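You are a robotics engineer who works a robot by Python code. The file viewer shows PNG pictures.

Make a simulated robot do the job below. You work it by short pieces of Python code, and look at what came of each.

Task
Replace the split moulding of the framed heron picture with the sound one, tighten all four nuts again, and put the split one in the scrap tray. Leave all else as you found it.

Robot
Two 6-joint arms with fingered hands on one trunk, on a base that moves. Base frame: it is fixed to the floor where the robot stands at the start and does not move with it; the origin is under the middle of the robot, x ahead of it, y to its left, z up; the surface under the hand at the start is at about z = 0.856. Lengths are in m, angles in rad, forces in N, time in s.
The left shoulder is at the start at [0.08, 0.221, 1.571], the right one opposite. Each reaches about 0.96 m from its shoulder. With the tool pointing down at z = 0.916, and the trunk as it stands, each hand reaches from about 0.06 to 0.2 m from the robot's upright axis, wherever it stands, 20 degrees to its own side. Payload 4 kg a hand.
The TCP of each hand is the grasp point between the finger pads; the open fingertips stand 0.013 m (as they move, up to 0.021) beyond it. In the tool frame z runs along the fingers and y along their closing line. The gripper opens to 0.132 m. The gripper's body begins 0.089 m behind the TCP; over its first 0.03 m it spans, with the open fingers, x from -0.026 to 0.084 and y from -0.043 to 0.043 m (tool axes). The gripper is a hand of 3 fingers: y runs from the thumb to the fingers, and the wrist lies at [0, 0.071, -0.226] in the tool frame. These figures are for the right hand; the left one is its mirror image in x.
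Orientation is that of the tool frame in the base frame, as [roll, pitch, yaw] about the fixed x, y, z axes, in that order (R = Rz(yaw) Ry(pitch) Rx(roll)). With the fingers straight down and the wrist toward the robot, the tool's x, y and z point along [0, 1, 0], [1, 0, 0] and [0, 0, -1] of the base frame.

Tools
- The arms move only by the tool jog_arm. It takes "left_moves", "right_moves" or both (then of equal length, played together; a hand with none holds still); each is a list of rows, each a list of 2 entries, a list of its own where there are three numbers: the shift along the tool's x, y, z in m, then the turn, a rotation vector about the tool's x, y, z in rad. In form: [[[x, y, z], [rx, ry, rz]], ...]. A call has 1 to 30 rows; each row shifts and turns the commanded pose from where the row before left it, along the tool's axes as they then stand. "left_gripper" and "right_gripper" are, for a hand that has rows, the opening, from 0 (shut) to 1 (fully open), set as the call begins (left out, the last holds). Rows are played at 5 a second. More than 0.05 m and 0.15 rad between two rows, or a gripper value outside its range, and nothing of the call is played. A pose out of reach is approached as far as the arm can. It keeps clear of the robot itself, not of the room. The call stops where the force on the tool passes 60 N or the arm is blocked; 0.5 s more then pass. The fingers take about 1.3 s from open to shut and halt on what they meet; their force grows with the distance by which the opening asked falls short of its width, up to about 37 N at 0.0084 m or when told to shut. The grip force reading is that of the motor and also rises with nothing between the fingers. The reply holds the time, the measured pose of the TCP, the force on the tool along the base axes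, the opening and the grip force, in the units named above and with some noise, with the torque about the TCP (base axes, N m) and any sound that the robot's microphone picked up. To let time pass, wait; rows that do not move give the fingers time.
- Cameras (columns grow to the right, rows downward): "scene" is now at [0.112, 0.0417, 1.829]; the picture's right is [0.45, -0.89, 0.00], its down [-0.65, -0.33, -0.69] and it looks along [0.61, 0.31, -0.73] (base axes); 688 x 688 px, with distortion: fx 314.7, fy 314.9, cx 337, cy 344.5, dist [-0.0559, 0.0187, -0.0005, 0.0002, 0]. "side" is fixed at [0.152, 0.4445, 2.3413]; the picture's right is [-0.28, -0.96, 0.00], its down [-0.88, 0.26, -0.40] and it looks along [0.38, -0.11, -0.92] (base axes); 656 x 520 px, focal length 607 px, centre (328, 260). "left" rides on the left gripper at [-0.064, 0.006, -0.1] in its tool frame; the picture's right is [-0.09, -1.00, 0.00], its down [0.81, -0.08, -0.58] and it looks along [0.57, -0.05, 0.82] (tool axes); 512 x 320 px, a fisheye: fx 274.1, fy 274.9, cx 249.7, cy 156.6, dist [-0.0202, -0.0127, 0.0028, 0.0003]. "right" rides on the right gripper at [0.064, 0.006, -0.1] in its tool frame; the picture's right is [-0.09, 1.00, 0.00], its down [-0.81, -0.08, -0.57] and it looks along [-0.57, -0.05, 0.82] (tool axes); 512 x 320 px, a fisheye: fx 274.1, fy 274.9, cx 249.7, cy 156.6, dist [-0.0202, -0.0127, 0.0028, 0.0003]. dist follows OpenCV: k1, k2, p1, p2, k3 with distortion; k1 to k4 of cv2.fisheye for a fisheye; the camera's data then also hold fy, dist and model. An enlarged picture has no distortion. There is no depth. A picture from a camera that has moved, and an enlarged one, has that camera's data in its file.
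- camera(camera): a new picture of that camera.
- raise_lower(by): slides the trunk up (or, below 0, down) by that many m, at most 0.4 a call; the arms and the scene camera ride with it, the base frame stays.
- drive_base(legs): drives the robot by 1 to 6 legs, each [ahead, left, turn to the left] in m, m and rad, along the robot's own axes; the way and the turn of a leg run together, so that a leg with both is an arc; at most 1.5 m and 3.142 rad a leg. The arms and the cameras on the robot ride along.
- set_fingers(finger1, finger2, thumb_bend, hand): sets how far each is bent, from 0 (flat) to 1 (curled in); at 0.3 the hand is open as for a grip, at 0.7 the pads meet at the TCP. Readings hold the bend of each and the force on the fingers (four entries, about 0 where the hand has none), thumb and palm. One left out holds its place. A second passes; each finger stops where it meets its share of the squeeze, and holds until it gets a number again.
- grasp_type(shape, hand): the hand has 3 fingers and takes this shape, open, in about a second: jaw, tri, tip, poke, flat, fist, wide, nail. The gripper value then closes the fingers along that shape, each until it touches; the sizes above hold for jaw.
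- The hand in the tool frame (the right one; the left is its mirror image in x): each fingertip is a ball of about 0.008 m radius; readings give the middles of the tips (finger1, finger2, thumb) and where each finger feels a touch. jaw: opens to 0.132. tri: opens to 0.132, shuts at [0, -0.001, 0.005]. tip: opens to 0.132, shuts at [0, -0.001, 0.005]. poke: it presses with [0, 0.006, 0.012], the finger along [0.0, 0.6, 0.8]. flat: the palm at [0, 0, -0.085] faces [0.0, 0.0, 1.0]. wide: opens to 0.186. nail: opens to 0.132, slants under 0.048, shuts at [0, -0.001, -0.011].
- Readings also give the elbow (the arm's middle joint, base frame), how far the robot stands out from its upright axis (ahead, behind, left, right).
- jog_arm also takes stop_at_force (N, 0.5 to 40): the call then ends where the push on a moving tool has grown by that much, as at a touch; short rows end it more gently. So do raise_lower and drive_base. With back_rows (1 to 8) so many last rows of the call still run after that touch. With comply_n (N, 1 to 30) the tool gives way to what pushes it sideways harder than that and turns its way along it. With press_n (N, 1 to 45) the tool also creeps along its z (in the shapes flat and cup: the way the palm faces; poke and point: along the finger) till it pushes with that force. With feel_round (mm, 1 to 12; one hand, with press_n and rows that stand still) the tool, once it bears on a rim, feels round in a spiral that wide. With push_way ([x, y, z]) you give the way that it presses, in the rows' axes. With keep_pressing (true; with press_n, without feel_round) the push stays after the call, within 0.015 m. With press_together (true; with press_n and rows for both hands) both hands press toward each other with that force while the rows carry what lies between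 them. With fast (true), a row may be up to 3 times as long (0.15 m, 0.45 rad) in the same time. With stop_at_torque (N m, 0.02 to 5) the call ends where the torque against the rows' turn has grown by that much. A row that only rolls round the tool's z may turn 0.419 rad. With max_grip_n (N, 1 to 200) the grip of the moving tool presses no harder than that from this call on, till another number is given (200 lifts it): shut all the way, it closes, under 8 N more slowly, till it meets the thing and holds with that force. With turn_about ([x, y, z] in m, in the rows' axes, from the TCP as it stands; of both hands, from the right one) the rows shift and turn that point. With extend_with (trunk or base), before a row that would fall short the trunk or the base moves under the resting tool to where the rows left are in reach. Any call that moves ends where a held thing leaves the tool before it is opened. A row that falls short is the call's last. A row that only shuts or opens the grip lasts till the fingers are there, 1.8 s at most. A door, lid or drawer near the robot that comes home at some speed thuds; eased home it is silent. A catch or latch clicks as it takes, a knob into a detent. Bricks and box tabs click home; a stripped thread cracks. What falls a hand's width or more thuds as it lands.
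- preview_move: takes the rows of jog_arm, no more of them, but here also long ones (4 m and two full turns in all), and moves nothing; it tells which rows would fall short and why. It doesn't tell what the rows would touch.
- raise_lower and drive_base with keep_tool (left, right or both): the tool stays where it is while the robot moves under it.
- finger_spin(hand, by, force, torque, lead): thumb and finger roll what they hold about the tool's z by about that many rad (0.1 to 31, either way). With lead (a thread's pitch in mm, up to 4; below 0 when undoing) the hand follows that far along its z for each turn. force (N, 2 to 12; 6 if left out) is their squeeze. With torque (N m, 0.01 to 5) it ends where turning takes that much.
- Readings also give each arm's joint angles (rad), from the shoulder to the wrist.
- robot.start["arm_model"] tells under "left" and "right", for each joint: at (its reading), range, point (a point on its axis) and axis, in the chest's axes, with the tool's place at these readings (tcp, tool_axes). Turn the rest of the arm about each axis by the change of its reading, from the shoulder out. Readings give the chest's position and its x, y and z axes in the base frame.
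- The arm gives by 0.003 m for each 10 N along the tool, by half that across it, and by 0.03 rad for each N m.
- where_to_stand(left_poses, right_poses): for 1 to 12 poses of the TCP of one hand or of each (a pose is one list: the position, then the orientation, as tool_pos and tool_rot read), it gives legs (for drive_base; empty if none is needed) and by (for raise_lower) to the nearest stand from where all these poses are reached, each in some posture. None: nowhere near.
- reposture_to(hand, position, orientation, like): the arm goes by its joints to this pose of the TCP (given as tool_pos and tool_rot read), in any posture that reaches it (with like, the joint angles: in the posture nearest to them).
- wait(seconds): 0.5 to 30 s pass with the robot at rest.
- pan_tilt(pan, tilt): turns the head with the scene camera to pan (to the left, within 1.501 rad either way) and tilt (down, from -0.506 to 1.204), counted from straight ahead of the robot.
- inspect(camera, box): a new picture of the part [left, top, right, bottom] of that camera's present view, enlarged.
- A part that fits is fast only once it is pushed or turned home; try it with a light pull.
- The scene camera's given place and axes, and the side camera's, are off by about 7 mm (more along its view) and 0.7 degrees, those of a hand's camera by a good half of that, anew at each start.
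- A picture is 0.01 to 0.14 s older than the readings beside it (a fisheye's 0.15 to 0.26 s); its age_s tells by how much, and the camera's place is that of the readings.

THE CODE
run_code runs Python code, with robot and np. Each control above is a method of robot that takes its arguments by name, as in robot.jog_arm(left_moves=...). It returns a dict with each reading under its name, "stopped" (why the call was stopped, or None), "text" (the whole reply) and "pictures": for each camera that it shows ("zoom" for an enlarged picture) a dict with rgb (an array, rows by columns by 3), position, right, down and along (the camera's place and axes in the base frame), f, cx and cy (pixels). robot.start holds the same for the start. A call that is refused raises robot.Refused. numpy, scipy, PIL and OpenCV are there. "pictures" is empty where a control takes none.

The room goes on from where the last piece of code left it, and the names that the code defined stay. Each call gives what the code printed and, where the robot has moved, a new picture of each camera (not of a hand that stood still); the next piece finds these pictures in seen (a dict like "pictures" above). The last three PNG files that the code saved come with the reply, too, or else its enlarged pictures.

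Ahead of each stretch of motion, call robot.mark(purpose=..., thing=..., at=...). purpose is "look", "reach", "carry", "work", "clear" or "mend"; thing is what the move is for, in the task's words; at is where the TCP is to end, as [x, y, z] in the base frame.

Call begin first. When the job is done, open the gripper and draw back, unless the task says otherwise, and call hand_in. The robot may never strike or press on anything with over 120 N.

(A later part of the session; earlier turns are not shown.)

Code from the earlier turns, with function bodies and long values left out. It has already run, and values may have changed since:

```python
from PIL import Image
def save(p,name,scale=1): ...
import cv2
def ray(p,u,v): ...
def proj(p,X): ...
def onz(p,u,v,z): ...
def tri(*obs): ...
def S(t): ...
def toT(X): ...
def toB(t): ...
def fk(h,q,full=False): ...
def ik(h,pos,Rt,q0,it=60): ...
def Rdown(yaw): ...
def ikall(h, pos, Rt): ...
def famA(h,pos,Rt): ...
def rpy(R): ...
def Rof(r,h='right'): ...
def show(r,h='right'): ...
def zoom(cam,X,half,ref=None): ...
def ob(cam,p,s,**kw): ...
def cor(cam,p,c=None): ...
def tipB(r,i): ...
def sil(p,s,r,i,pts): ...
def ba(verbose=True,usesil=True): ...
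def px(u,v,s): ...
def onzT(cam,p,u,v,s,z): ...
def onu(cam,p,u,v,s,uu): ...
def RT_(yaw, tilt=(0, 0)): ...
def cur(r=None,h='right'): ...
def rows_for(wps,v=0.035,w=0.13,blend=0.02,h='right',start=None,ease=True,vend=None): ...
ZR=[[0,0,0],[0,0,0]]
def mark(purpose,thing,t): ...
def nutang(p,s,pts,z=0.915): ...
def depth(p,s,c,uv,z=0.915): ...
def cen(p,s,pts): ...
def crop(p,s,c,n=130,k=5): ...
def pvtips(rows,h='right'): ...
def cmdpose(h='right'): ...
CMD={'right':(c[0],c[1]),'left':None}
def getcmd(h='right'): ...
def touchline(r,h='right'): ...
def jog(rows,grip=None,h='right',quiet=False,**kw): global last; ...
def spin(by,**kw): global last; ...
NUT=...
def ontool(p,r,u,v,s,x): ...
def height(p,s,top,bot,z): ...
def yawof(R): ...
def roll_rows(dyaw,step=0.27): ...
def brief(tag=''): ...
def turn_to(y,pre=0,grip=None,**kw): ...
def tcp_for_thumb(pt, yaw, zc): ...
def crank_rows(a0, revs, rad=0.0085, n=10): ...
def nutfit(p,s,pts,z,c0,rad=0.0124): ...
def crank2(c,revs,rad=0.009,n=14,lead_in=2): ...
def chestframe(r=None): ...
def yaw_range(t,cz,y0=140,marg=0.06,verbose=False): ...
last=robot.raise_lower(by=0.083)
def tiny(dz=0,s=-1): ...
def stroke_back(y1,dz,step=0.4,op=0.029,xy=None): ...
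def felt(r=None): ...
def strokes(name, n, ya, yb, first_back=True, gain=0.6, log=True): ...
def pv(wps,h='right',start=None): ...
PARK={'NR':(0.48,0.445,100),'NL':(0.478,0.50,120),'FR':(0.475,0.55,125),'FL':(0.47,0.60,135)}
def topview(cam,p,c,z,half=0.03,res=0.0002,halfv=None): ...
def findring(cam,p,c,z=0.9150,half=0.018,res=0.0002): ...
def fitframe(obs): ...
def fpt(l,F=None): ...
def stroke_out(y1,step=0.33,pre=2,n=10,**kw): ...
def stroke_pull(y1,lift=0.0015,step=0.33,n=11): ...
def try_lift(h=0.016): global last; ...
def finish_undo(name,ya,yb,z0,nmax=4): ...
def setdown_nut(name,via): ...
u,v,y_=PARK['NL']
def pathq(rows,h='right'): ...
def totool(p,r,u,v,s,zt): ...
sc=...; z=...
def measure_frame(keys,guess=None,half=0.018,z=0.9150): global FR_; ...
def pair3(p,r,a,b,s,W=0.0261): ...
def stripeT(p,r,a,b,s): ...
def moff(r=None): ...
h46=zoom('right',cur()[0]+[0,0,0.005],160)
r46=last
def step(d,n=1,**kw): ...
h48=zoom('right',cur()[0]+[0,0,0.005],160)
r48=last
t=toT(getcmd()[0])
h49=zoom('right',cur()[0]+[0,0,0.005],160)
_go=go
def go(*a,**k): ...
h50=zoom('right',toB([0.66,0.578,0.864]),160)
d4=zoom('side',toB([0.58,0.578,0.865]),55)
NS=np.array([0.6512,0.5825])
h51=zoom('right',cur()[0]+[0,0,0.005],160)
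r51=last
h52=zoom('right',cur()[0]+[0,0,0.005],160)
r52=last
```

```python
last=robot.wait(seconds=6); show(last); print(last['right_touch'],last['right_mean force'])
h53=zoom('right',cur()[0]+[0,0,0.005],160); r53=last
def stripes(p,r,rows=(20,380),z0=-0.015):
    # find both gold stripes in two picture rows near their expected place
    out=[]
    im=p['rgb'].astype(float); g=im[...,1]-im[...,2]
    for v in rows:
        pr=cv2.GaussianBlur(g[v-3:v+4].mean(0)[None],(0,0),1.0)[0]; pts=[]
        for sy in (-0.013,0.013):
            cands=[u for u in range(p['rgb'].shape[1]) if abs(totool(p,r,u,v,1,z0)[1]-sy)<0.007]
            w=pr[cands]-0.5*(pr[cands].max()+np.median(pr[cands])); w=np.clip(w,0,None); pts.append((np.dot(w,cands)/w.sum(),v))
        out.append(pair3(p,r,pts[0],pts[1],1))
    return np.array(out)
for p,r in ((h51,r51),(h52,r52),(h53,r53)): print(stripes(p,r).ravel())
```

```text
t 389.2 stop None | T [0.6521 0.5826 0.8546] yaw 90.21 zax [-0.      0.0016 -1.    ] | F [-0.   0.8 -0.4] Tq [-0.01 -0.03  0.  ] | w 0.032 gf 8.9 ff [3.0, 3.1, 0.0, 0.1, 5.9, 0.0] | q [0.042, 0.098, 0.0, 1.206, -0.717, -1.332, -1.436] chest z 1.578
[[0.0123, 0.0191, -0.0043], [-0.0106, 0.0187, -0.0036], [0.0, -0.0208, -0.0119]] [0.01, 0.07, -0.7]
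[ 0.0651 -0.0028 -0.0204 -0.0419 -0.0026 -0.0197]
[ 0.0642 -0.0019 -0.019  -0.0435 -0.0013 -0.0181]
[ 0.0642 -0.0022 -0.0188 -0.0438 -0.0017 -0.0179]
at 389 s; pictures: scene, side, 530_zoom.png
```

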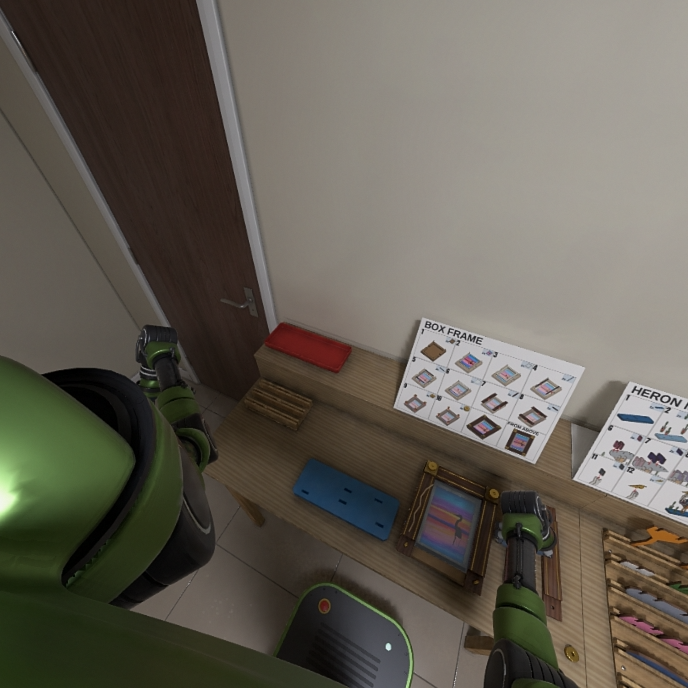

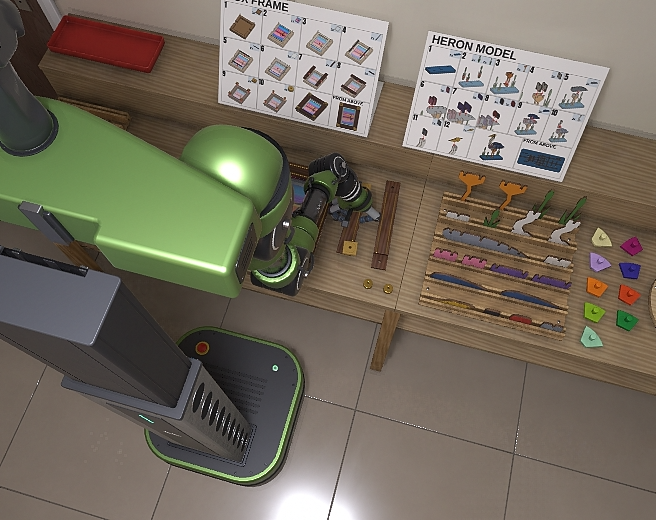

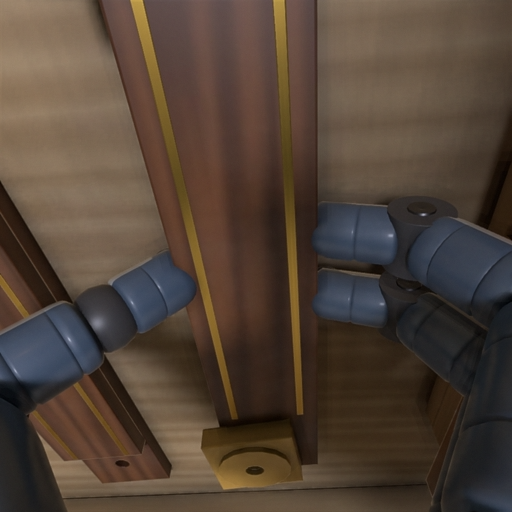

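```python
mark('mend','near short moulding',[0.652,0.58,0.848])
go([([0.652,0.580,0.850],90,0.002),([0.652,0.580,0.844],90,0.0015)],stop_at_force=2,blend=0,check=False)
NS=toT(cur()[0]+Rof(last)@[0,moff(),0])[:2]; print(NS)
measure_frame(['FL','FR'])
for k in ('FR','FL'): print(k,[(cz,yaw_range([*NUT[k],0.903],cz),yaw_range([*NUT[k],0.93],cz)) for cz in (1.53,1.555,1.578)])
t=toT(getcmd()[0])
mark('reach','far right nut',[*NUT['FR'],0.9025])
go([([t[0],t[1],0.90],90,0.02),([0.68,0.60,0.945],80),([*NUT['FR'],0.945],70),([*NUT['FR'],0.925],60,0.02)],grip=0.042,pre=2,pad=2,blend=0.025)
h54=zoom('right',toB([*NUT['FR'],0.915]),50); print(findring('right',h54,NUT['FR'],0.915)); save(h54,'a.png',0.5)
```

```text
t 391.2 stop stopped in row 7 (right hand): the force on the tool changed by as much as was asked; the commanded pose now lies on the row's line, as far along as the tool got | T [0.6524 0.5804 0.8487] yaw 90.21 zax [-0.      0.0036 -1.    ] | F [-0.1 -0.1 -0.8] Tq [ 0.02 -0.01 -0.05] | w 0.0323 gf 7.7 ff [2.9, 2.9, 0.0, 0.1, 6.0, 0.0] | q [0.049, 0.105, 0.0, 1.178, -0.721, -1.312, -1.426] chest z 1.5779
   tips [[0.0116, 0.0241, -0.0116], [-0.0117, 0.0247, -0.011], [0.0005, -0.0245, -0.0128]] touch [[0.0118, 0.0195, -0.0034], [-0.0119, 0.019, -0.0039], [0.0001, -0.0206, -0.0135]]
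   >> ["stopped in row 7 (right hand): the force on the tool changed by as much as was asked; the commanded pose now lies on the row's line, as far along as the tool got"]
[0.6524 0.5797]
   FL [0.7457 0.8475] 0.9
   FR [0.7411 0.6674] 0.91
frame [0.6284 0.7604] -1.45 deg res 0.0001
FR [(1.53, [50, 170], [60, 170]), (1.555, [25, 170], [50, 170]), (1.578, [-170, 170], [35, 170])]
FL [(1.53, [-150, 190], [70, 190]), (1.555, [60, 190], [-150, 190]), (1.578, [80, 190], [55, 190])]
t 394.1 stop None | T [0.741  0.6679 0.922 ] yaw 59.85 zax [-0.0065  0.0008 -1.    ] | F [ 0.8  0.  -0.2] Tq [ 0.02  0.   -0.01] | w 0.0418 gf 0.1 ff [0.0, 0.1, 0.1, 0.0, 0.0, 0.0] | q [-0.115, 0.443, 0.0, 0.925, -0.559, -1.794, -0.944] chest z 1.5776
(array([0.7389, 0.6683]), 0.9)
at 394 s; pictures: scene, right, side, a.png
```

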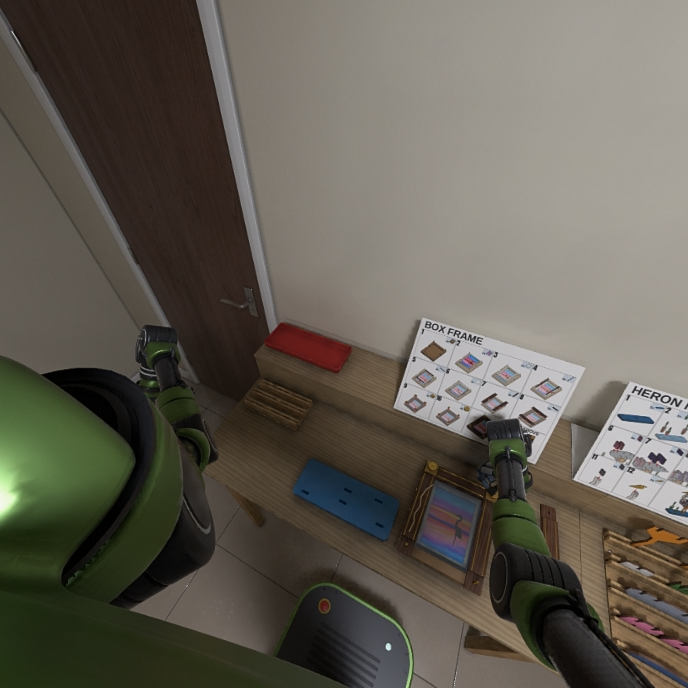

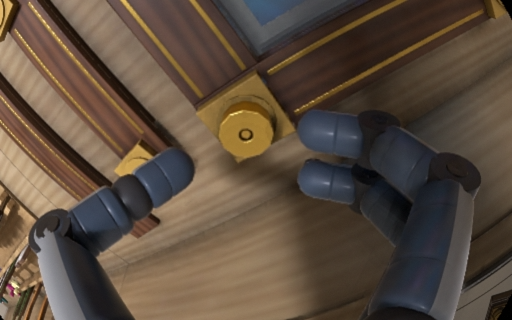

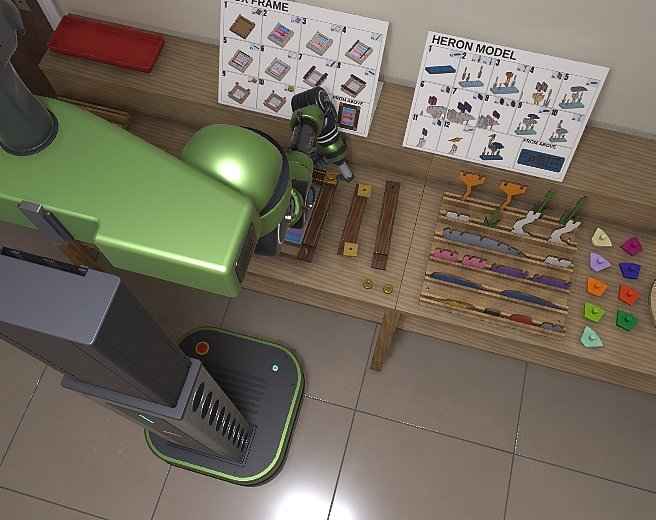

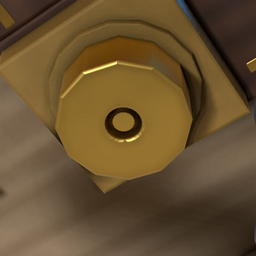

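```python
NUT['FR']=np.array([0.740,0.668])
go([([*NUT['FR'],0.915],35),([*NUT['FR'],0.9025],25,0.008)],grip=0.034,blend=0.004)
mark('work','far right nut',[*NUT['FR'],0.906])
jog([ZR],grip=0.0,max_grip_n=26); print(felt())
jog(roll_rows(60,0.1)+roll_rows(83,0.2)[1:],quiet=True); brief('start')
h55=zoom('right',cur()[0]+[0,0,0.008],60); save(h55,'a.png',0.8)
```

```text
t 395.9 stop None | T [0.7417 0.668  0.9013] yaw 24.84 zax [-0.0012 -0.006  -1.    ] | F [-0.1 -0.1 -0.1] Tq [0.   0.01 0.01] | w 0.0339 gf 0.1 ff [0.0, 0.0, 0.0, 0.2, 0.0, 0.0] | q [-0.056, 0.6, 0.0, 0.592, -0.257, -1.843, -0.368] chest z 1.5776
t 397.9 stop None | T [0.7414 0.6683 0.901 ] yaw 25.01 zax [ 0.0018 -0.0025 -1.    ] | F [-2.7  1.3  0.8] Tq [ 0.06 -0.15  0.  ] | w 0.0157 gf 19.0 ff [7.8, 7.7, 0.0, 0.0, 16.5, 0.0] | q [-0.056, 0.597, 0.0, 0.597, -0.257, -1.843, -0.37] chest z 1.5776
   tips [[0.0111, 0.013, -0.0103], [-0.0128, 0.0168, -0.0107], [0.0003, -0.0171, -0.0123]] touch [[0.0074, 0.0081, -0.0039], [-0.0076, 0.0113, -0.0055], [-0.0005, -0.0108, -0.0109]]
(array([0.7412, 0.6661]), array([-0.0019, -0.0011]))
start t 402.4 T [0.7409 0.6672 0.9024] yaw 162.5 F [ 1.1 -2.2  0.3] Tz -0.08 w 0.0152 ff [11.7, 12.3, 19.3] tipz [-0.0105, -0.0107, -0.0123]
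at 402 s; pictures: scene, right, side, a.png
```

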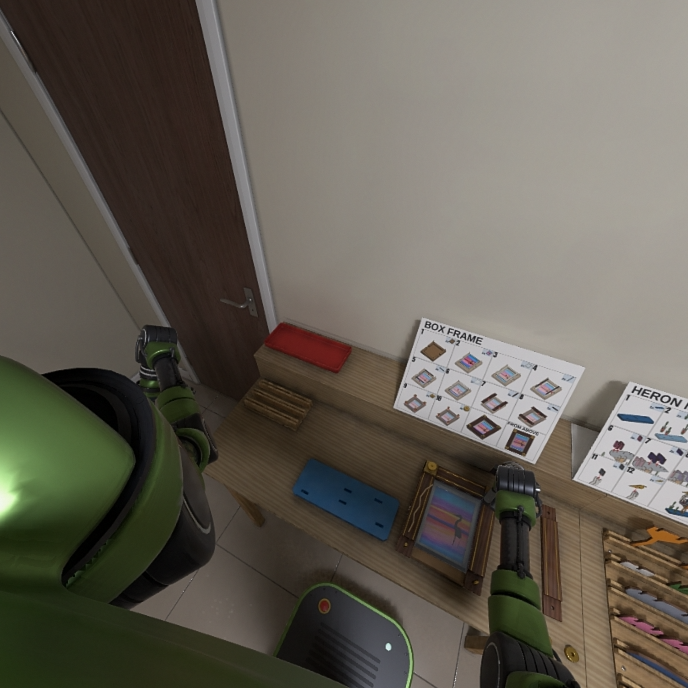

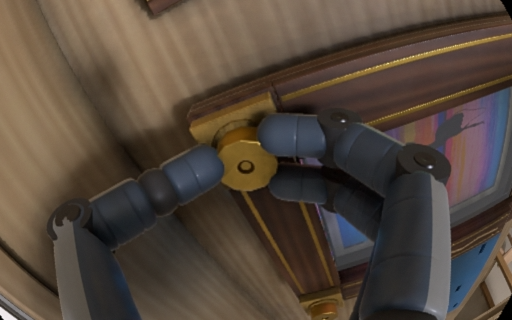

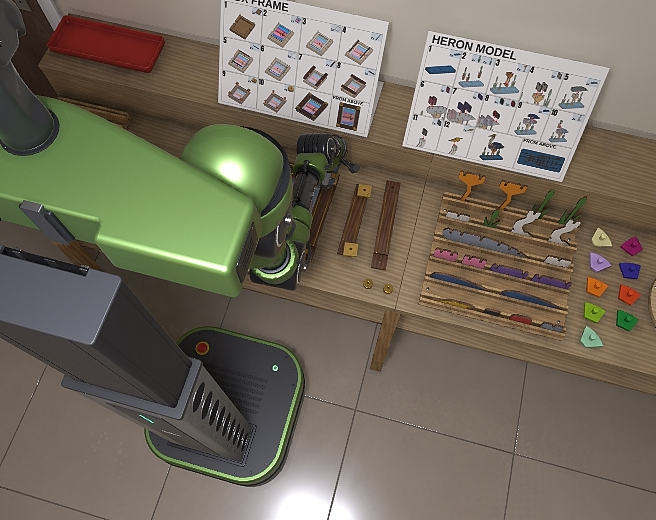

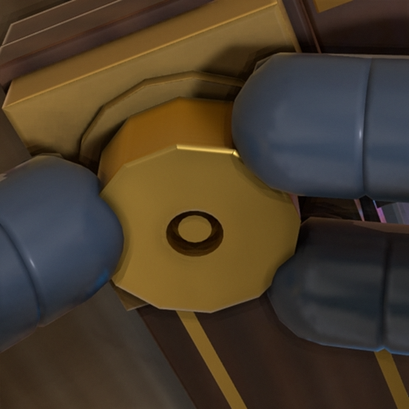

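```python
NUT['FR']=np.array([0.7406,0.6675])
strokes('FR',8,25,168,gain=0.0)
h56=zoom('right',cur()[0]+[0,0,0.008],60); save(h56,'a.png',0.8)
print(finish_undo('FR',25,168,0.9055,nmax=4))
h57=zoom('right',cur()[0]+[0,0,0.004],80); save(h57,'b.png',0.8)
```

```text
408 z0.9028 F1,3,0 Tz-0.04 w0.0146 c0.7417,0.6658
413 z0.9035 F-5,4,2 Tz-0.05 w0.0170 c0.7419,0.6652
418 z0.9042 F-6,7,1 Tz-0.06 w0.0162 c0.7425,0.6647
425 z0.9039 F-5,-0,1 Tz-0.02 w0.0152 c0.7418,0.6639
430 z0.9054 F-2,-3,-0 Tz-0.05 w0.0167 c0.7444,0.6663
436 z0.9058 F3,-0,-0 Tz-0.06 w0.0154 c0.7442,0.6667
441 z0.9054 F2,0,1 Tz-0.04 w0.0157 c0.7432,0.6670
446 z0.9057 F3,1,0 Tz-0.04 w0.0150 c0.7419,0.6663
turn t 452.1 T [0.7421 0.6684 0.9082] yaw 168.4 F [ 2.7 -0.7 -0.1] Tz 0.01 w 0.0151 ff [5.0, 6.3, 10.4] tipz [-0.011, -0.0106, -0.0114] 
lift t 453.2 T [0.74   0.6666 0.9072] yaw 168.4 F [ 1.7 -2.7 -0.1] Tz -0.02 w 0.0152 ff [6.9, 6.3, 9.9] tipz [-0.011, -0.0106, -0.0114] stopped in row 3 (right hand): the force on the tool changed by as much as was asked; the commanded pose now lies on the row's line, as far along as the tool got
turn t 458.9 T [0.739  0.6677 0.9079] yaw 168.0 F [-3.8  3.  -0.9] Tz -0.01 w 0.0148 ff [7.3, 9.5, 7.0] tipz [-0.0092, -0.0097, -0.0136] 
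lift t 460.2 T [0.7394 0.6663 0.9123] yaw 168.4 F [-3.9  2.5  0.7] Tz -0.01 w 0.0132 ff [5.6, 7.2, 6.2] tipz [-0.0104, -0.0097, -0.0137] stopped in row 4 (right hand): the force on the tool changed by as much as was asked; the commanded pose now lies on the row's line, as far along as the tool got
turn t 466.2 T [0.7404 0.6659 0.9074] yaw 168.1 F [-0.5 -3.8 -0.5] Tz 0.01 w 0.0161 ff [6.4, 5.1, 9.1] tipz [-0.0106, -0.0111, -0.0129] 
lift t 468.0 T [0.74   0.6662 0.9228] yaw 167.8 F [-0.1  0.1 -0.5] Tz 0.02 w 0.0144 ff [3.6, 3.4, 5.3] tipz [-0.0113, -0.0116, -0.0118] 
True
at 468 s; pictures: scene, right, side, a.png, b.png
```

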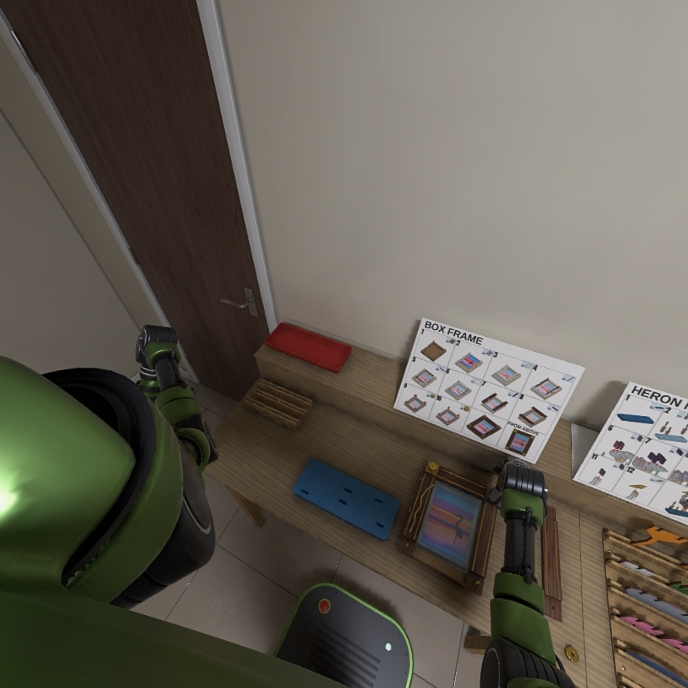

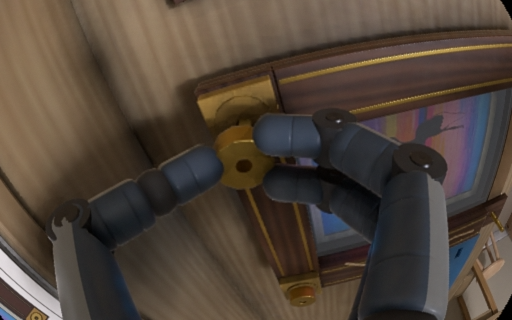

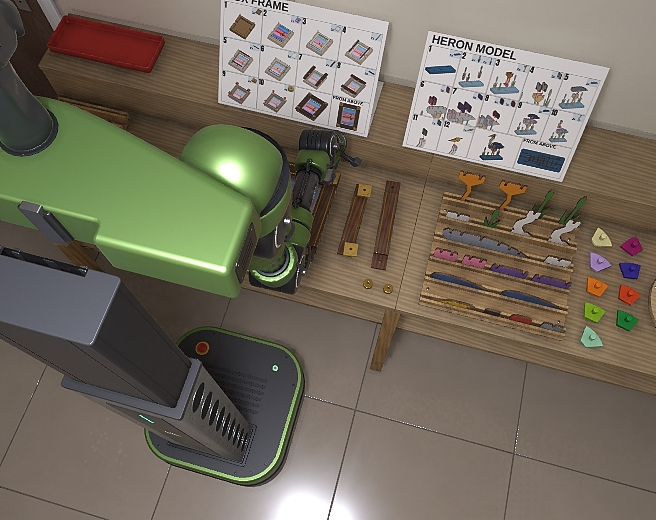

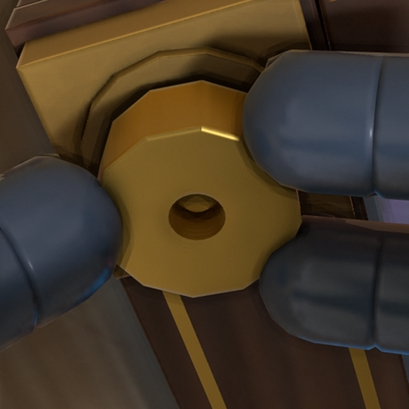

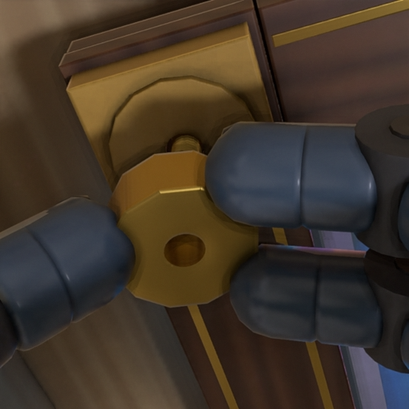

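```python
t=toT(getcmd()[0]); PARK['FR']=(0.48,0.553,118); PARK['FL']=(0.478,0.605,128)
setdown_nut('FR',[([t[0]-0.01,t[1]-0.005,0.94],160),([0.56,0.575,0.92],120)])
u,v,y_=PARK['FR']
z=zoom('scene',toB([*NUT['FL'],0.915]),57); NUT['FL'],sc=findring('scene',z,NUT['FL']); print(NUT['FL'],sc)
mark('reach','far left nut',[*NUT['FL'],0.9025])
go([([u+0.002,v,0.885],y_-3,0.025),([0.55,0.62,0.94],110),([*NUT['FL'],0.945],95),([*NUT['FL'],0.925],90,0.02)],grip=0.034,pre=2,pad=2,blend=0.03,v=0.042)
h58=zoom('right',toB([*NUT['FL'],0.915]),50); print(findring('right',h58,NUT['FL'],0.915)); save(h58,'a.png',0.5)
print([(cz,yaw_range([*NUT['FL'],0.903],cz),yaw_range([*NUT['FL'],0.91],cz)) for cz in (1.535,1.545,1.555,1.578)])
```

```text
Traceback (most recent call last):
  File "code83", line 2, in <module>
    setdown_nut('FR',[([t[0]-0.01,t[1]-0.005,0.94],160),([0.56,0.575,0.92],120)])
    ~~~~~~~~~~~^^^^^^^^^^^^^^^^^^^^^^^^^^^^^^^^^^^^^^^^^^^^^^^^^^^^^^^^^^^^^^^^^^
  File "code60", line 3, in setdown_nut
    go(via+[([u+0.005,v+0.01,0.895],yw),([u,v,0.862],yw,0.02)],blend=0.03,v=0.042,w=0.145)
    ~~^^^^^^^^^^^^^^^^^^^^^^^^^^^^^^^^^^^^^^^^^^^^^^^^^^^^^^^^^^^^^^^^^^^^^^^^^^^^^^^^^^^^
  File "code77", line 4, in go
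    r=_go(*a,**k)
  File "code62", line 12, in go
    if bad[pre+1:].any(): raise RuntimeError('path check\n'+str(Q[bad].round(3)))
                          ^^^^^^^^^^^^^^^^^^^^^^^^^^^^^^^^^^^^^^^^^^^^^^^^^^^^^^^
RuntimeError: path check
[[ 0.231 -0.439  1.803 -0.628 -0.959 -2.034  0.     0.713]
 [ 0.262 -0.43   1.744 -0.639 -0.901 -2.027  0.     0.722]
 [ 0.276 -0.423  1.712 -0.646 -0.873 -2.023  0.     0.729]]
at 468 s; pictures: scene, side
```

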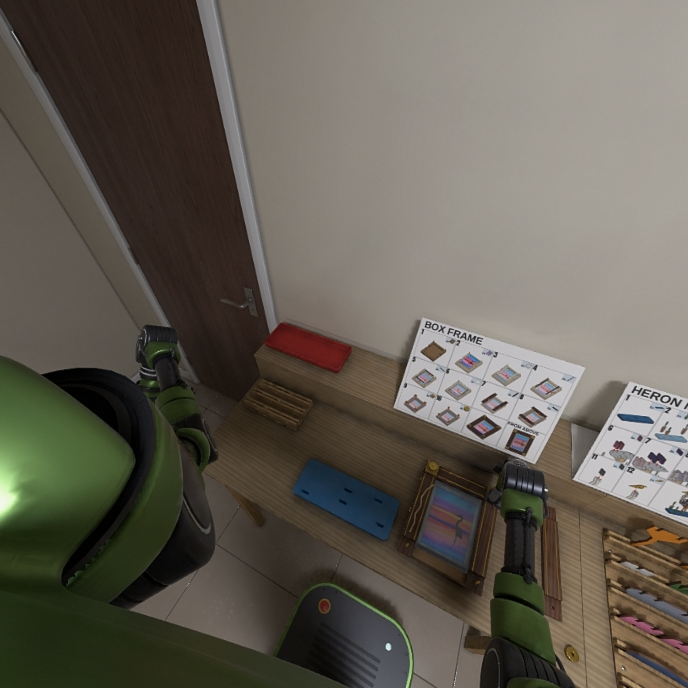

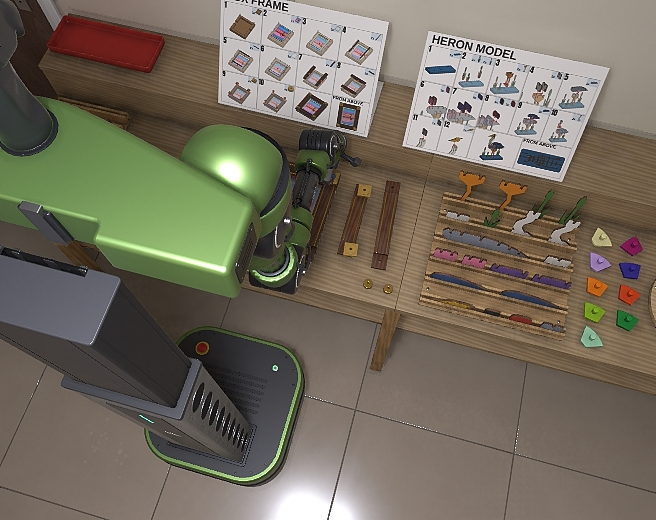

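```python
def go(wps,grip=None,h='right',v=0.035,w=0.13,blend=0.02,pad=0,pre=0,check=True,**kw):
    rows=[tiny(0,0.25*(-1)**i) for i in range(pre)]+rows_for(wps,v,w,blend,h,start=getcmd(h))+[ZR]*pad
    assert len(rows)<=30,len(rows)
    if check:
        Q=pathq(rows,h); s2=-0.379*np.sin(Q[:,1])
        bad=(Q[:,6]>0.002)|(Q[:,7]<0.03)|((s2*np.sin(Q[:,0])>0.042)&(s2*np.cos(Q[:,0])>0.128))
        if bad[pre+1:].any(): raise RuntimeError('path check\n'+str(Q[bad].round(3)))
    r=jog(rows,grip,h,**kw)
    if 'out of reach' in r['text']: raise RuntimeError('fell short')
    if 'left the tool' in r['text']: raise RuntimeError('lost it')
    return r
t=toT(getcmd()[0]); PARK['FR']=(0.497,0.553,113); PARK['FL']=(0.485,0.61,125)
setdown_nut('FR',[([t[0]-0.01,t[1]-0.005,0.94],160),([0.57,0.575,0.92],115)])
u,v,y_=PARK['FR']
z=zoom('scene',toB([*NUT['FL'],0.915]),57); NUT['FL'],sc=findring('scene',z,NUT['FL']); print(NUT['FL'],sc)
mark('reach','far left nut',[*NUT['FL'],0.9025])
go([([u+0.002,v,0.89],y_-3,0.025),([0.55,0.62,0.94],110),([*NUT['FL'],0.945],95),([*NUT['FL'],0.925],90,0.02)],grip=0.034,pre=2,pad=2,blend=0.03,v=0.042)
h58=zoom('right',toB([*NUT['FL'],0.915]),50); print(findring('right',h58,NUT['FL'],0.915)); save(h58,'a.png',0.5)
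print([(cz,yaw_range([*NUT['FL'],0.903],cz),yaw_range([*NUT['FL'],0.91],cz)) for cz in (1.535,1.545,1.555,1.578)])
```

```text
t 471.2 stop None | T [0.4979 0.5527 0.8638] yaw 113.24 zax [-0.0047  0.0008 -1.    ] | F [-0.  -0.5 -0.8] Tq [0.03 0.05 0.  ] | w 0.0141 gf 7.7 ff [4.3, 4.0, 0.1, 0.1, 5.8, 0.0] | q [0.246, -0.374, 0.0, 1.684, -0.67, -0.96, -1.934] chest z 1.5771
   tips [[0.012, 0.0119, -0.0113], [-0.0122, 0.0144, -0.0116], [-0.0003, -0.0169, -0.0117]] touch [[0.0067, 0.007, -0.0046], [-0.0069, 0.0088, -0.0041], [-0.0003, -0.011, -0.0116]]
t 473.4 stop stopped in row 9 (right hand): the force on the tool changed by as much as was asked; the commanded pose now lies on the row's line, as far along as the tool got | T [0.4961 0.5521 0.8488] yaw 113.24 zax [-0.0047  0.0008 -1.    ] | F [-0.7  0.3 -0.1] Tq [ 0.04 -0.    0.  ] | w 0.0144 gf 7.9 ff [4.6, 4.0, 0.0, 0.0, 5.7, 0.0] | q [0.244, -0.361, 0.0, 1.635, -0.688, -0.93, -1.904] chest z 1.577
   tips [[0.012, 0.0119, -0.0113], [-0.0122, 0.0144, -0.0116], [0.0006, -0.0178, -0.0122]] touch [[0.007, 0.0066, -0.0048], [-0.0072, 0.0079, -0.0051], [-0.0004, -0.0136, -0.0124]]
   >> ["stopped in row 9 (right hand): the force on the tool changed by as much as was asked; the commanded pose now lies on the row's line, as far along as the tool got"]
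{'NR': array([0.4795, 0.4455]), 'NL': array([0.4809, 0.4975]), 'FR': array([0.4979, 0.5503])}
[0.7457 0.846 ] 0.9
t 477.0 stop None | T [0.7481 0.8465 0.9242] yaw 90.04 zax [-0.      0.0046 -1.    ] | F [ 0.4 -0.6  0.9] Tq [-0.01  0.    0.01] | w 0.0339 gf 0.1 ff [0.1, 0.0, 0.1, 0.0, 0.0, 0.0] | q [-0.468, 0.539, 0.0, 0.775, -0.613, -1.648, -1.054] chest z 1.5769
(array([0.7437, 0.8454]), 0.92)
[(1.535, [-150, 190], [-150, 190]), (1.545, [45, 190], [-150, 190]), (1.555, [60, 190], [50, 190]), (1.578, [80, 190], [75, 190])]
at 477 s; pictures: scene, right, side, a.png
```

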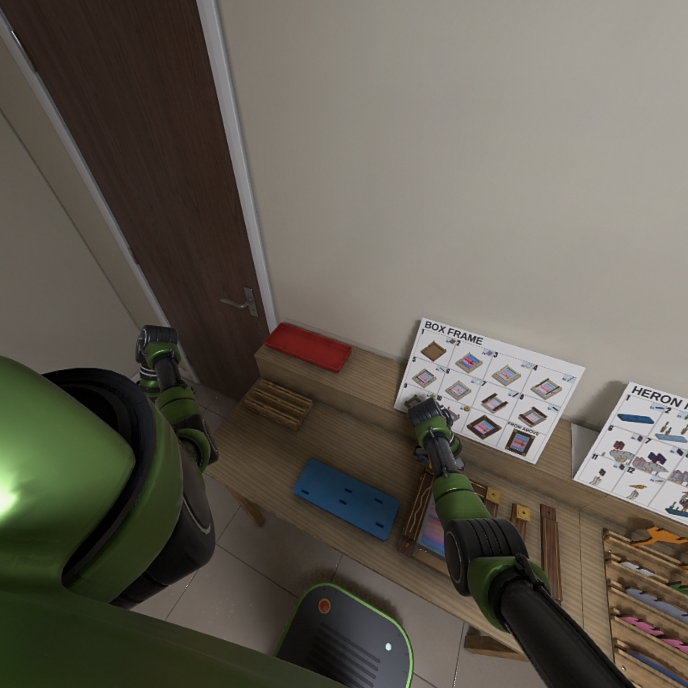

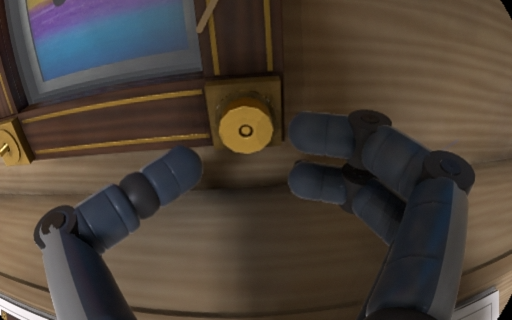

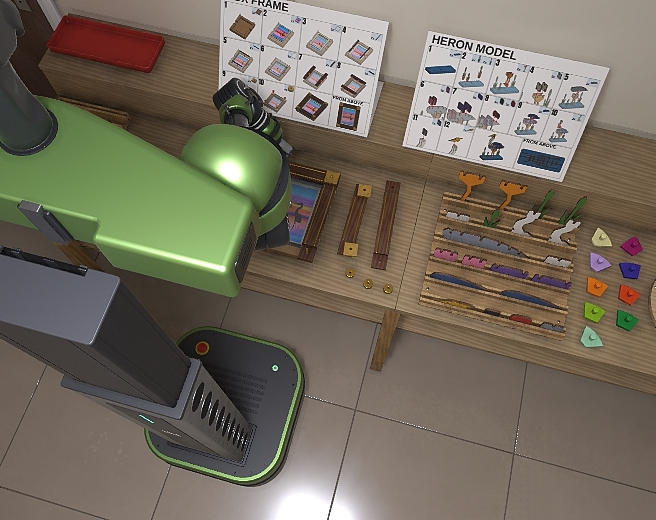

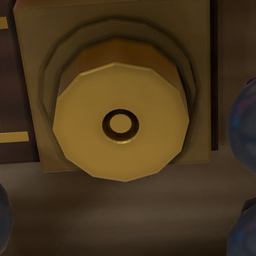

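```python
NUT['FL']=np.array([0.7452,0.8458])
last=robot.raise_lower(by=-0.02); CMD['right']=None; show(last)
go([([*NUT['FL'],0.9025],65)],w=0.15)
mark('work','far left nut',[*NUT['FL'],0.906])
jog([ZR],grip=0.0,max_grip_n=26); print(felt())
jog(roll_rows(45,0.1)[:-1]+roll_rows(81,0.2),quiet=True); brief('start')
NUT['FL']=0.5*(NUT['FL']+felt()[0]); print(NUT['FL'])
strokes('FL',10,65,188,gain=0.0)
h59=zoom('right',cur()[0]+[0,0,0.008],60); save(h59,'a.png',0.8)
```

```text
t 477.8 stop None | T [0.7486 0.8463 0.9056] yaw 90.15 zax [ 0.001   0.0026 -1.    ] | F [-0.6  0.6 -0.3] Tq [0.   0.   0.01] | w 0.0339 gf 0.0 ff [0.0, 0.0, 0.0, 0.1, 0.0, 0.0] | q [-0.468, 0.538, 0.0, 0.78, -0.613, -1.649, -1.056] chest z 1.5574
t 479.9 stop None | T [0.7453 0.8467 0.9016] yaw 65.00 zax [ 0.0016 -0.0014 -1.    ] | F [ 0.1 -0.4  0. ] Tq [-0.03  0.01 -0.01] | w 0.0339 gf 0.1 ff [0.0, 0.1, 0.0, 0.0, 0.0, 0.1] | q [-0.438, 0.67, 0.0, 0.532, -0.436, -1.751, -0.656] chest z 1.5576
t 481.3 stop None | T [0.7452 0.8465 0.9015] yaw 65.00 zax [ 0.002   0.0019 -1.    ] | F [ 0.1 -0.6 -0.2] Tq [ 0.16 -0.05 -0.05] | w 0.0162 gf 18.2 ff [7.2, 8.1, 0.0, 0.0, 14.9, 0.0] | q [-0.438, 0.667, 0.0, 0.538, -0.436, -1.751, -0.658] chest z 1.5576
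   tips [[0.0122, 0.0151, -0.0109], [-0.0119, 0.0164, -0.0103], [0.0004, -0.0162, -0.0135]] touch [[0.0066, 0.0102, -0.0052], [-0.0079, 0.0126, -0.0052], [0.0004, -0.0099, -0.0138]]
(array([0.7452, 0.8463]), array([-0.0001, -0.0002]))
start t 485.2 T [0.7444 0.8459 0.901 ] yaw 188.1 F [2.8 1.9 1.1] Tz -0.04 w 0.0151 ff [13.8, 15.6, 23.4] tipz [-0.0109, -0.0116, -0.0135] 
[0.7449 0.846 ]
490 z0.9046 F0,4,-1 Tz-0.05 w0.0164 c0.7450,0.8466
495 z0.9025 F-1,2,0 Tz0.00 w0.0160 c0.7461,0.8414
500 z0.9054 F-10,-1,6 Tz0.00 w0.0168 c0.7456,0.8437
506 z0.9043 F-8,-6,2 Tz-0.03 w0.0180 c0.7458,0.8425
512 z0.9043 F-7,-4,0 Tz0.01 w0.0161 c0.7474,0.8432
518 z0.9057 F-7,-3,-0 Tz-0.05 w0.0159 c0.7484,0.8430
524 z0.9079 F-6,-5,2 Tz-0.03 w0.0163 c0.7471,0.8450
530 z0.9053 F-5,-5,1 Tz-0.04 w0.0164 c0.7482,0.8424
535 z0.9056 F-5,-4,-2 Tz-0.03 w0.0161 c0.7475,0.8434
541 z0.9060 F-3,-2,-1 Tz-0.06 w0.0170 c0.7475,0.8466
at 541 s; pictures: scene, right, left, side, a.png
```

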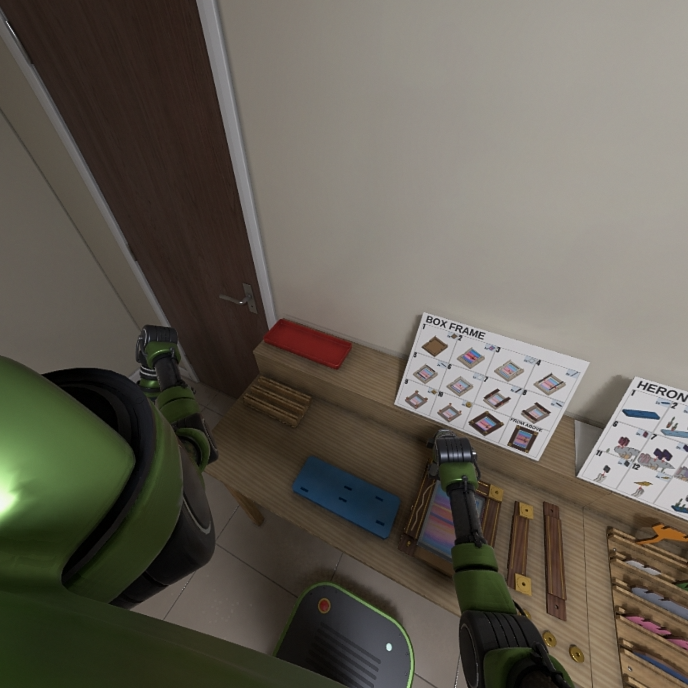

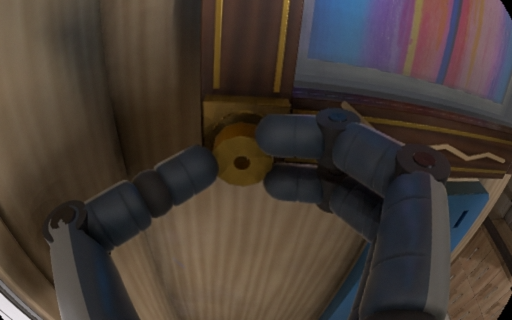

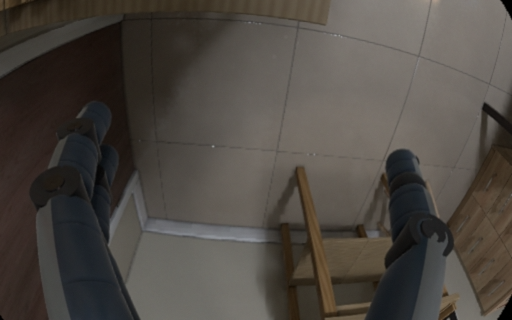

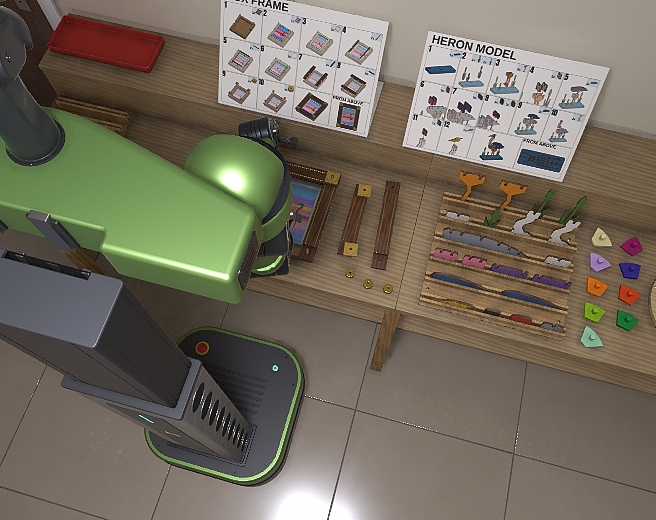

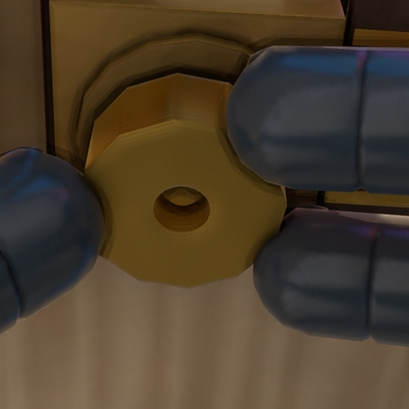

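```python
print(felt(), toT(getcmd()[0]), toT(last['right_tool_pos']), toT(last['right_ft_force']))
NUT['FL']=np.array([0.7468,0.8445])
mark('work','far left nut',[0.7468,0.8445,0.922])
ok=finish_undo('FL',65,188,0.9058,nmax=3); print(ok); print(felt())
```

```text
(array([0.7475, 0.8466]), array([-0.0003, -0.0032])) [0.7449 0.846  0.9057] [0.7445 0.8458 0.906 ] [-2.8682 -2.2121 -0.6   ]
turn t 546.4 T [0.7464 0.8446 0.9079] yaw 188.4 F [-1.1  3.3 -0.1] Tz -0.01 w 0.0154 ff [4.5, 4.8, 6.4] tipz [-0.0104, -0.011, -0.012] 
lift t 547.7 T [0.7461 0.843  0.9126] yaw 188.2 F [-1.8 -2.3  1.8] Tz 0.01 w 0.0139 ff [6.2, 4.3, 8.7] tipz [-0.0109, -0.0111, -0.0137] stopped in row 4 (right hand): the force on the tool changed by as much as was asked; the commanded pose now lies on the row's line, as far along as the tool got
turn t 552.9 T [0.7452 0.8426 0.9096] yaw 188.0 F [-4.4 -5.9  2.1] Tz -0.02 w 0.015 ff [7.7, 4.1, 6.6] tipz [-0.0094, -0.0112, -0.0148] 
lift t 554.1 T [0.7455 0.8429 0.9103] yaw 188.4 F [-3.8 -1.1  1.6] Tz 0.02 w 0.0144 ff [6.2, 4.7, 7.5] tipz [-0.0094, -0.0112, -0.0139] stopped in row 3 (right hand): the force on the tool changed by as much as was asked; the commanded pose now lies on the row's line, as far along as the tool got
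turn t 559.2 T [0.746  0.8427 0.9118] yaw 187.8 F [ 2.  -1.8  3.1] Tz -0.03 w 0.0155 ff [3.6, 4.2, 8.8] tipz [-0.0123, -0.0102, -0.0141] 
lift t 560.3 T [0.7459 0.8429 0.9123] yaw 187.8 F [ 0.4 -0.3 -0.6] Tz -0.03 w 0.0151 ff [3.8, 4.3, 8.2] tipz [-0.0123, -0.0111, -0.0141] stopped in row 3 (right hand): the force on the tool changed by as much as was asked; the commanded pose now lies on the row's line, as far along as the tool got
False
(array([0.7475, 0.8425]), array([ 0.0007, -0.0016]))
at 560 s; pictures: scene, right, side
```

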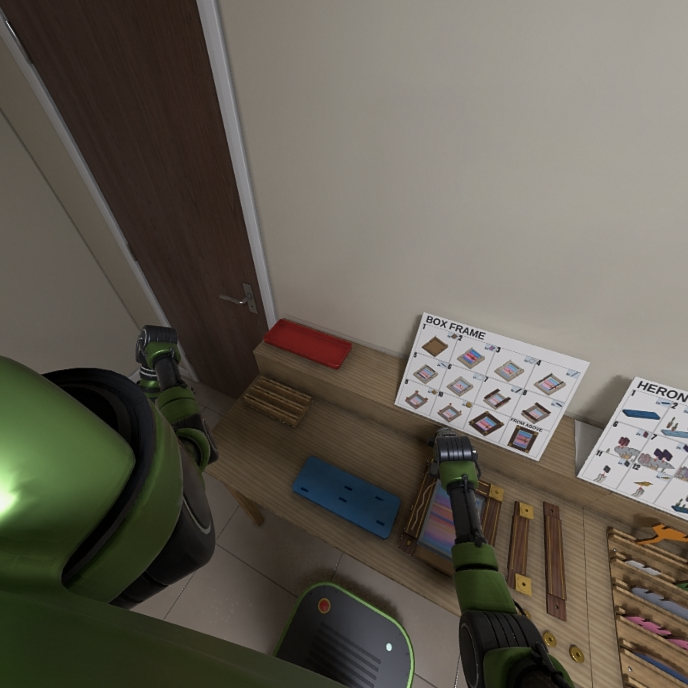

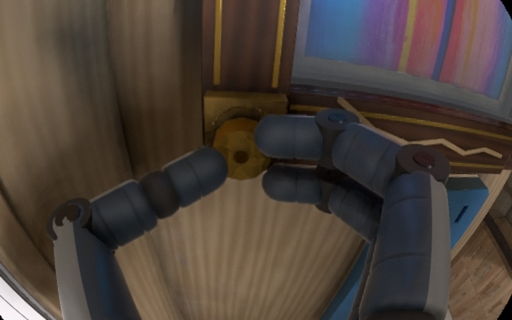

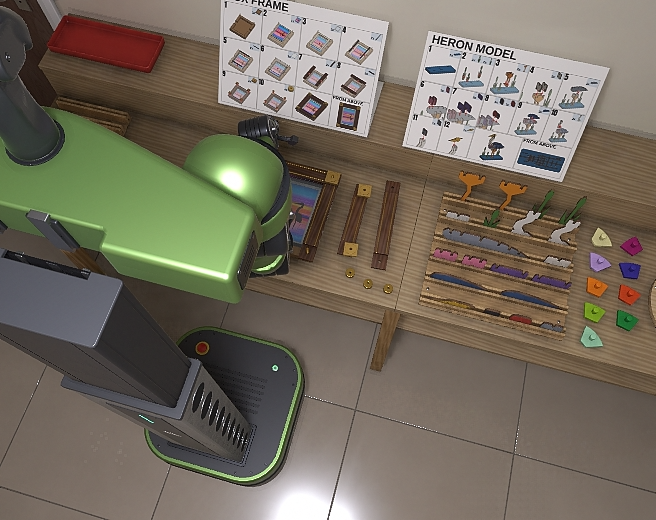

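```python
step([0,0,0.002]); step([0,0,0.002]); 
p=zoom('right',toB([0.7465,0.843,0.912]),60)
```

```text
T [0.7477 0.8431 0.9112] Fm [ 0.3 -1.3  0.8] Tq [-0.02  0.02 -0.06] w 0.0136 ff [3.1, 3.1, 6.4] touch yz [[0.0072, -0.0032], [0.0077, -0.0036], [-0.0134, -0.0049]] 
T [0.7459 0.845  0.9125] Fm [ 1.6 -0.  -4.7] Tq [-0.02  0.03  0.02] w 0.0133 ff [3.9, 3.6, 7.1] touch yz [[0.0074, -0.0039], [0.0083, -0.0031], [-0.0121, -0.0029]]
at 562 s; pictures: scene, side, 662_zoom.png
```

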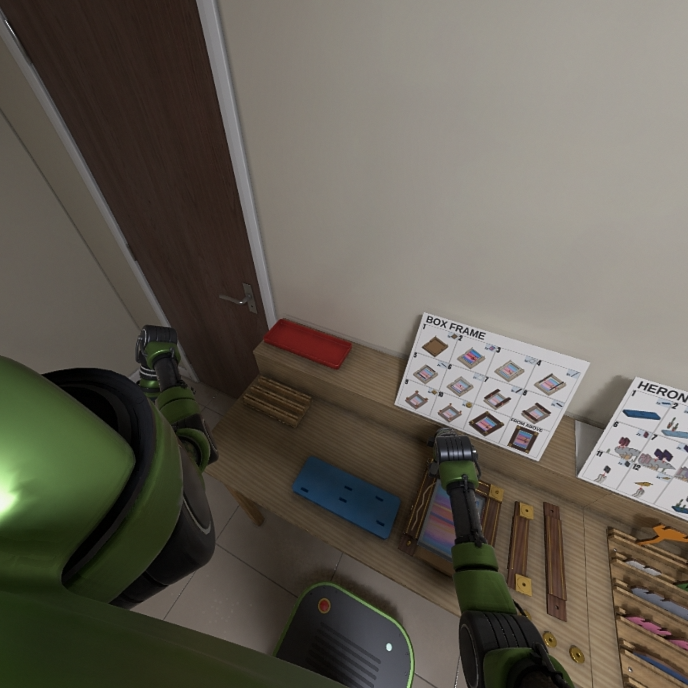

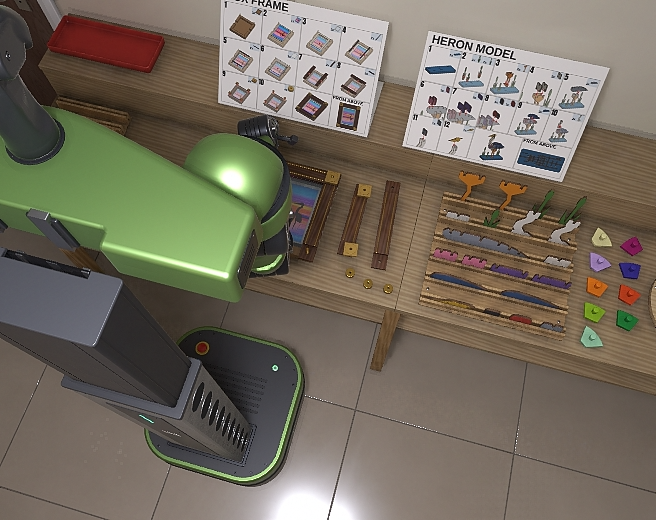

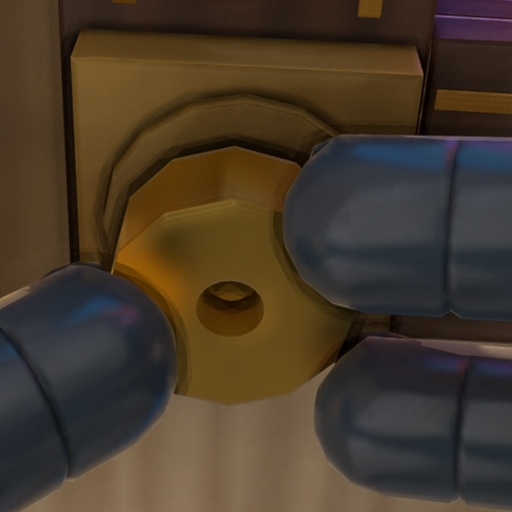

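```python
print(toT(getcmd()[0]))
NUT['FL']=np.array([0.7468,0.8435])
mark('work','far left nut',[0.7468,0.8435,0.922])
for i in range(2):
    stroke_back(65,0.9062-toT(getcmd()[0])[2],xy=NUT['FL']); stroke_pull(188); brief('turn'); print(felt())
step([0,0,0.002]);
p=zoom('right',toB([0.7465,0.843,0.912]),60)
```

```text
[0.7467 0.8446 0.9133]
turn t 568.2 T [0.7486 0.8451 0.9098] yaw 188.0 F [ 3.1  2.6 -1.4] Tz 0.0 w 0.015 ff [3.1, 5.9, 10.8] tipz [-0.0111, -0.0101, -0.0123] 
(array([0.7498, 0.8458]), array([-0.0005, -0.0013]))
turn t 574.3 T [0.7475 0.8436 0.9097] yaw 188.4 F [0.6 2.  0.1] Tz 0.01 w 0.0163 ff [4.4, 6.0, 9.4] tipz [-0.0105, -0.0111, -0.0124] 
(array([0.7474, 0.8431]), array([0.0006, 0.0002]))
T [0.746  0.843  0.9118] Fm [0.8 2.2 0.7] Tq [0.03 0.02 0.  ] w 0.0161 ff [4.7, 5.3, 9.5] touch yz [[0.0118, -0.004], [0.01, -0.0063], [-0.0106, -0.0116]]
at 575 s; pictures: scene, right, side, 670_zoom.png
```

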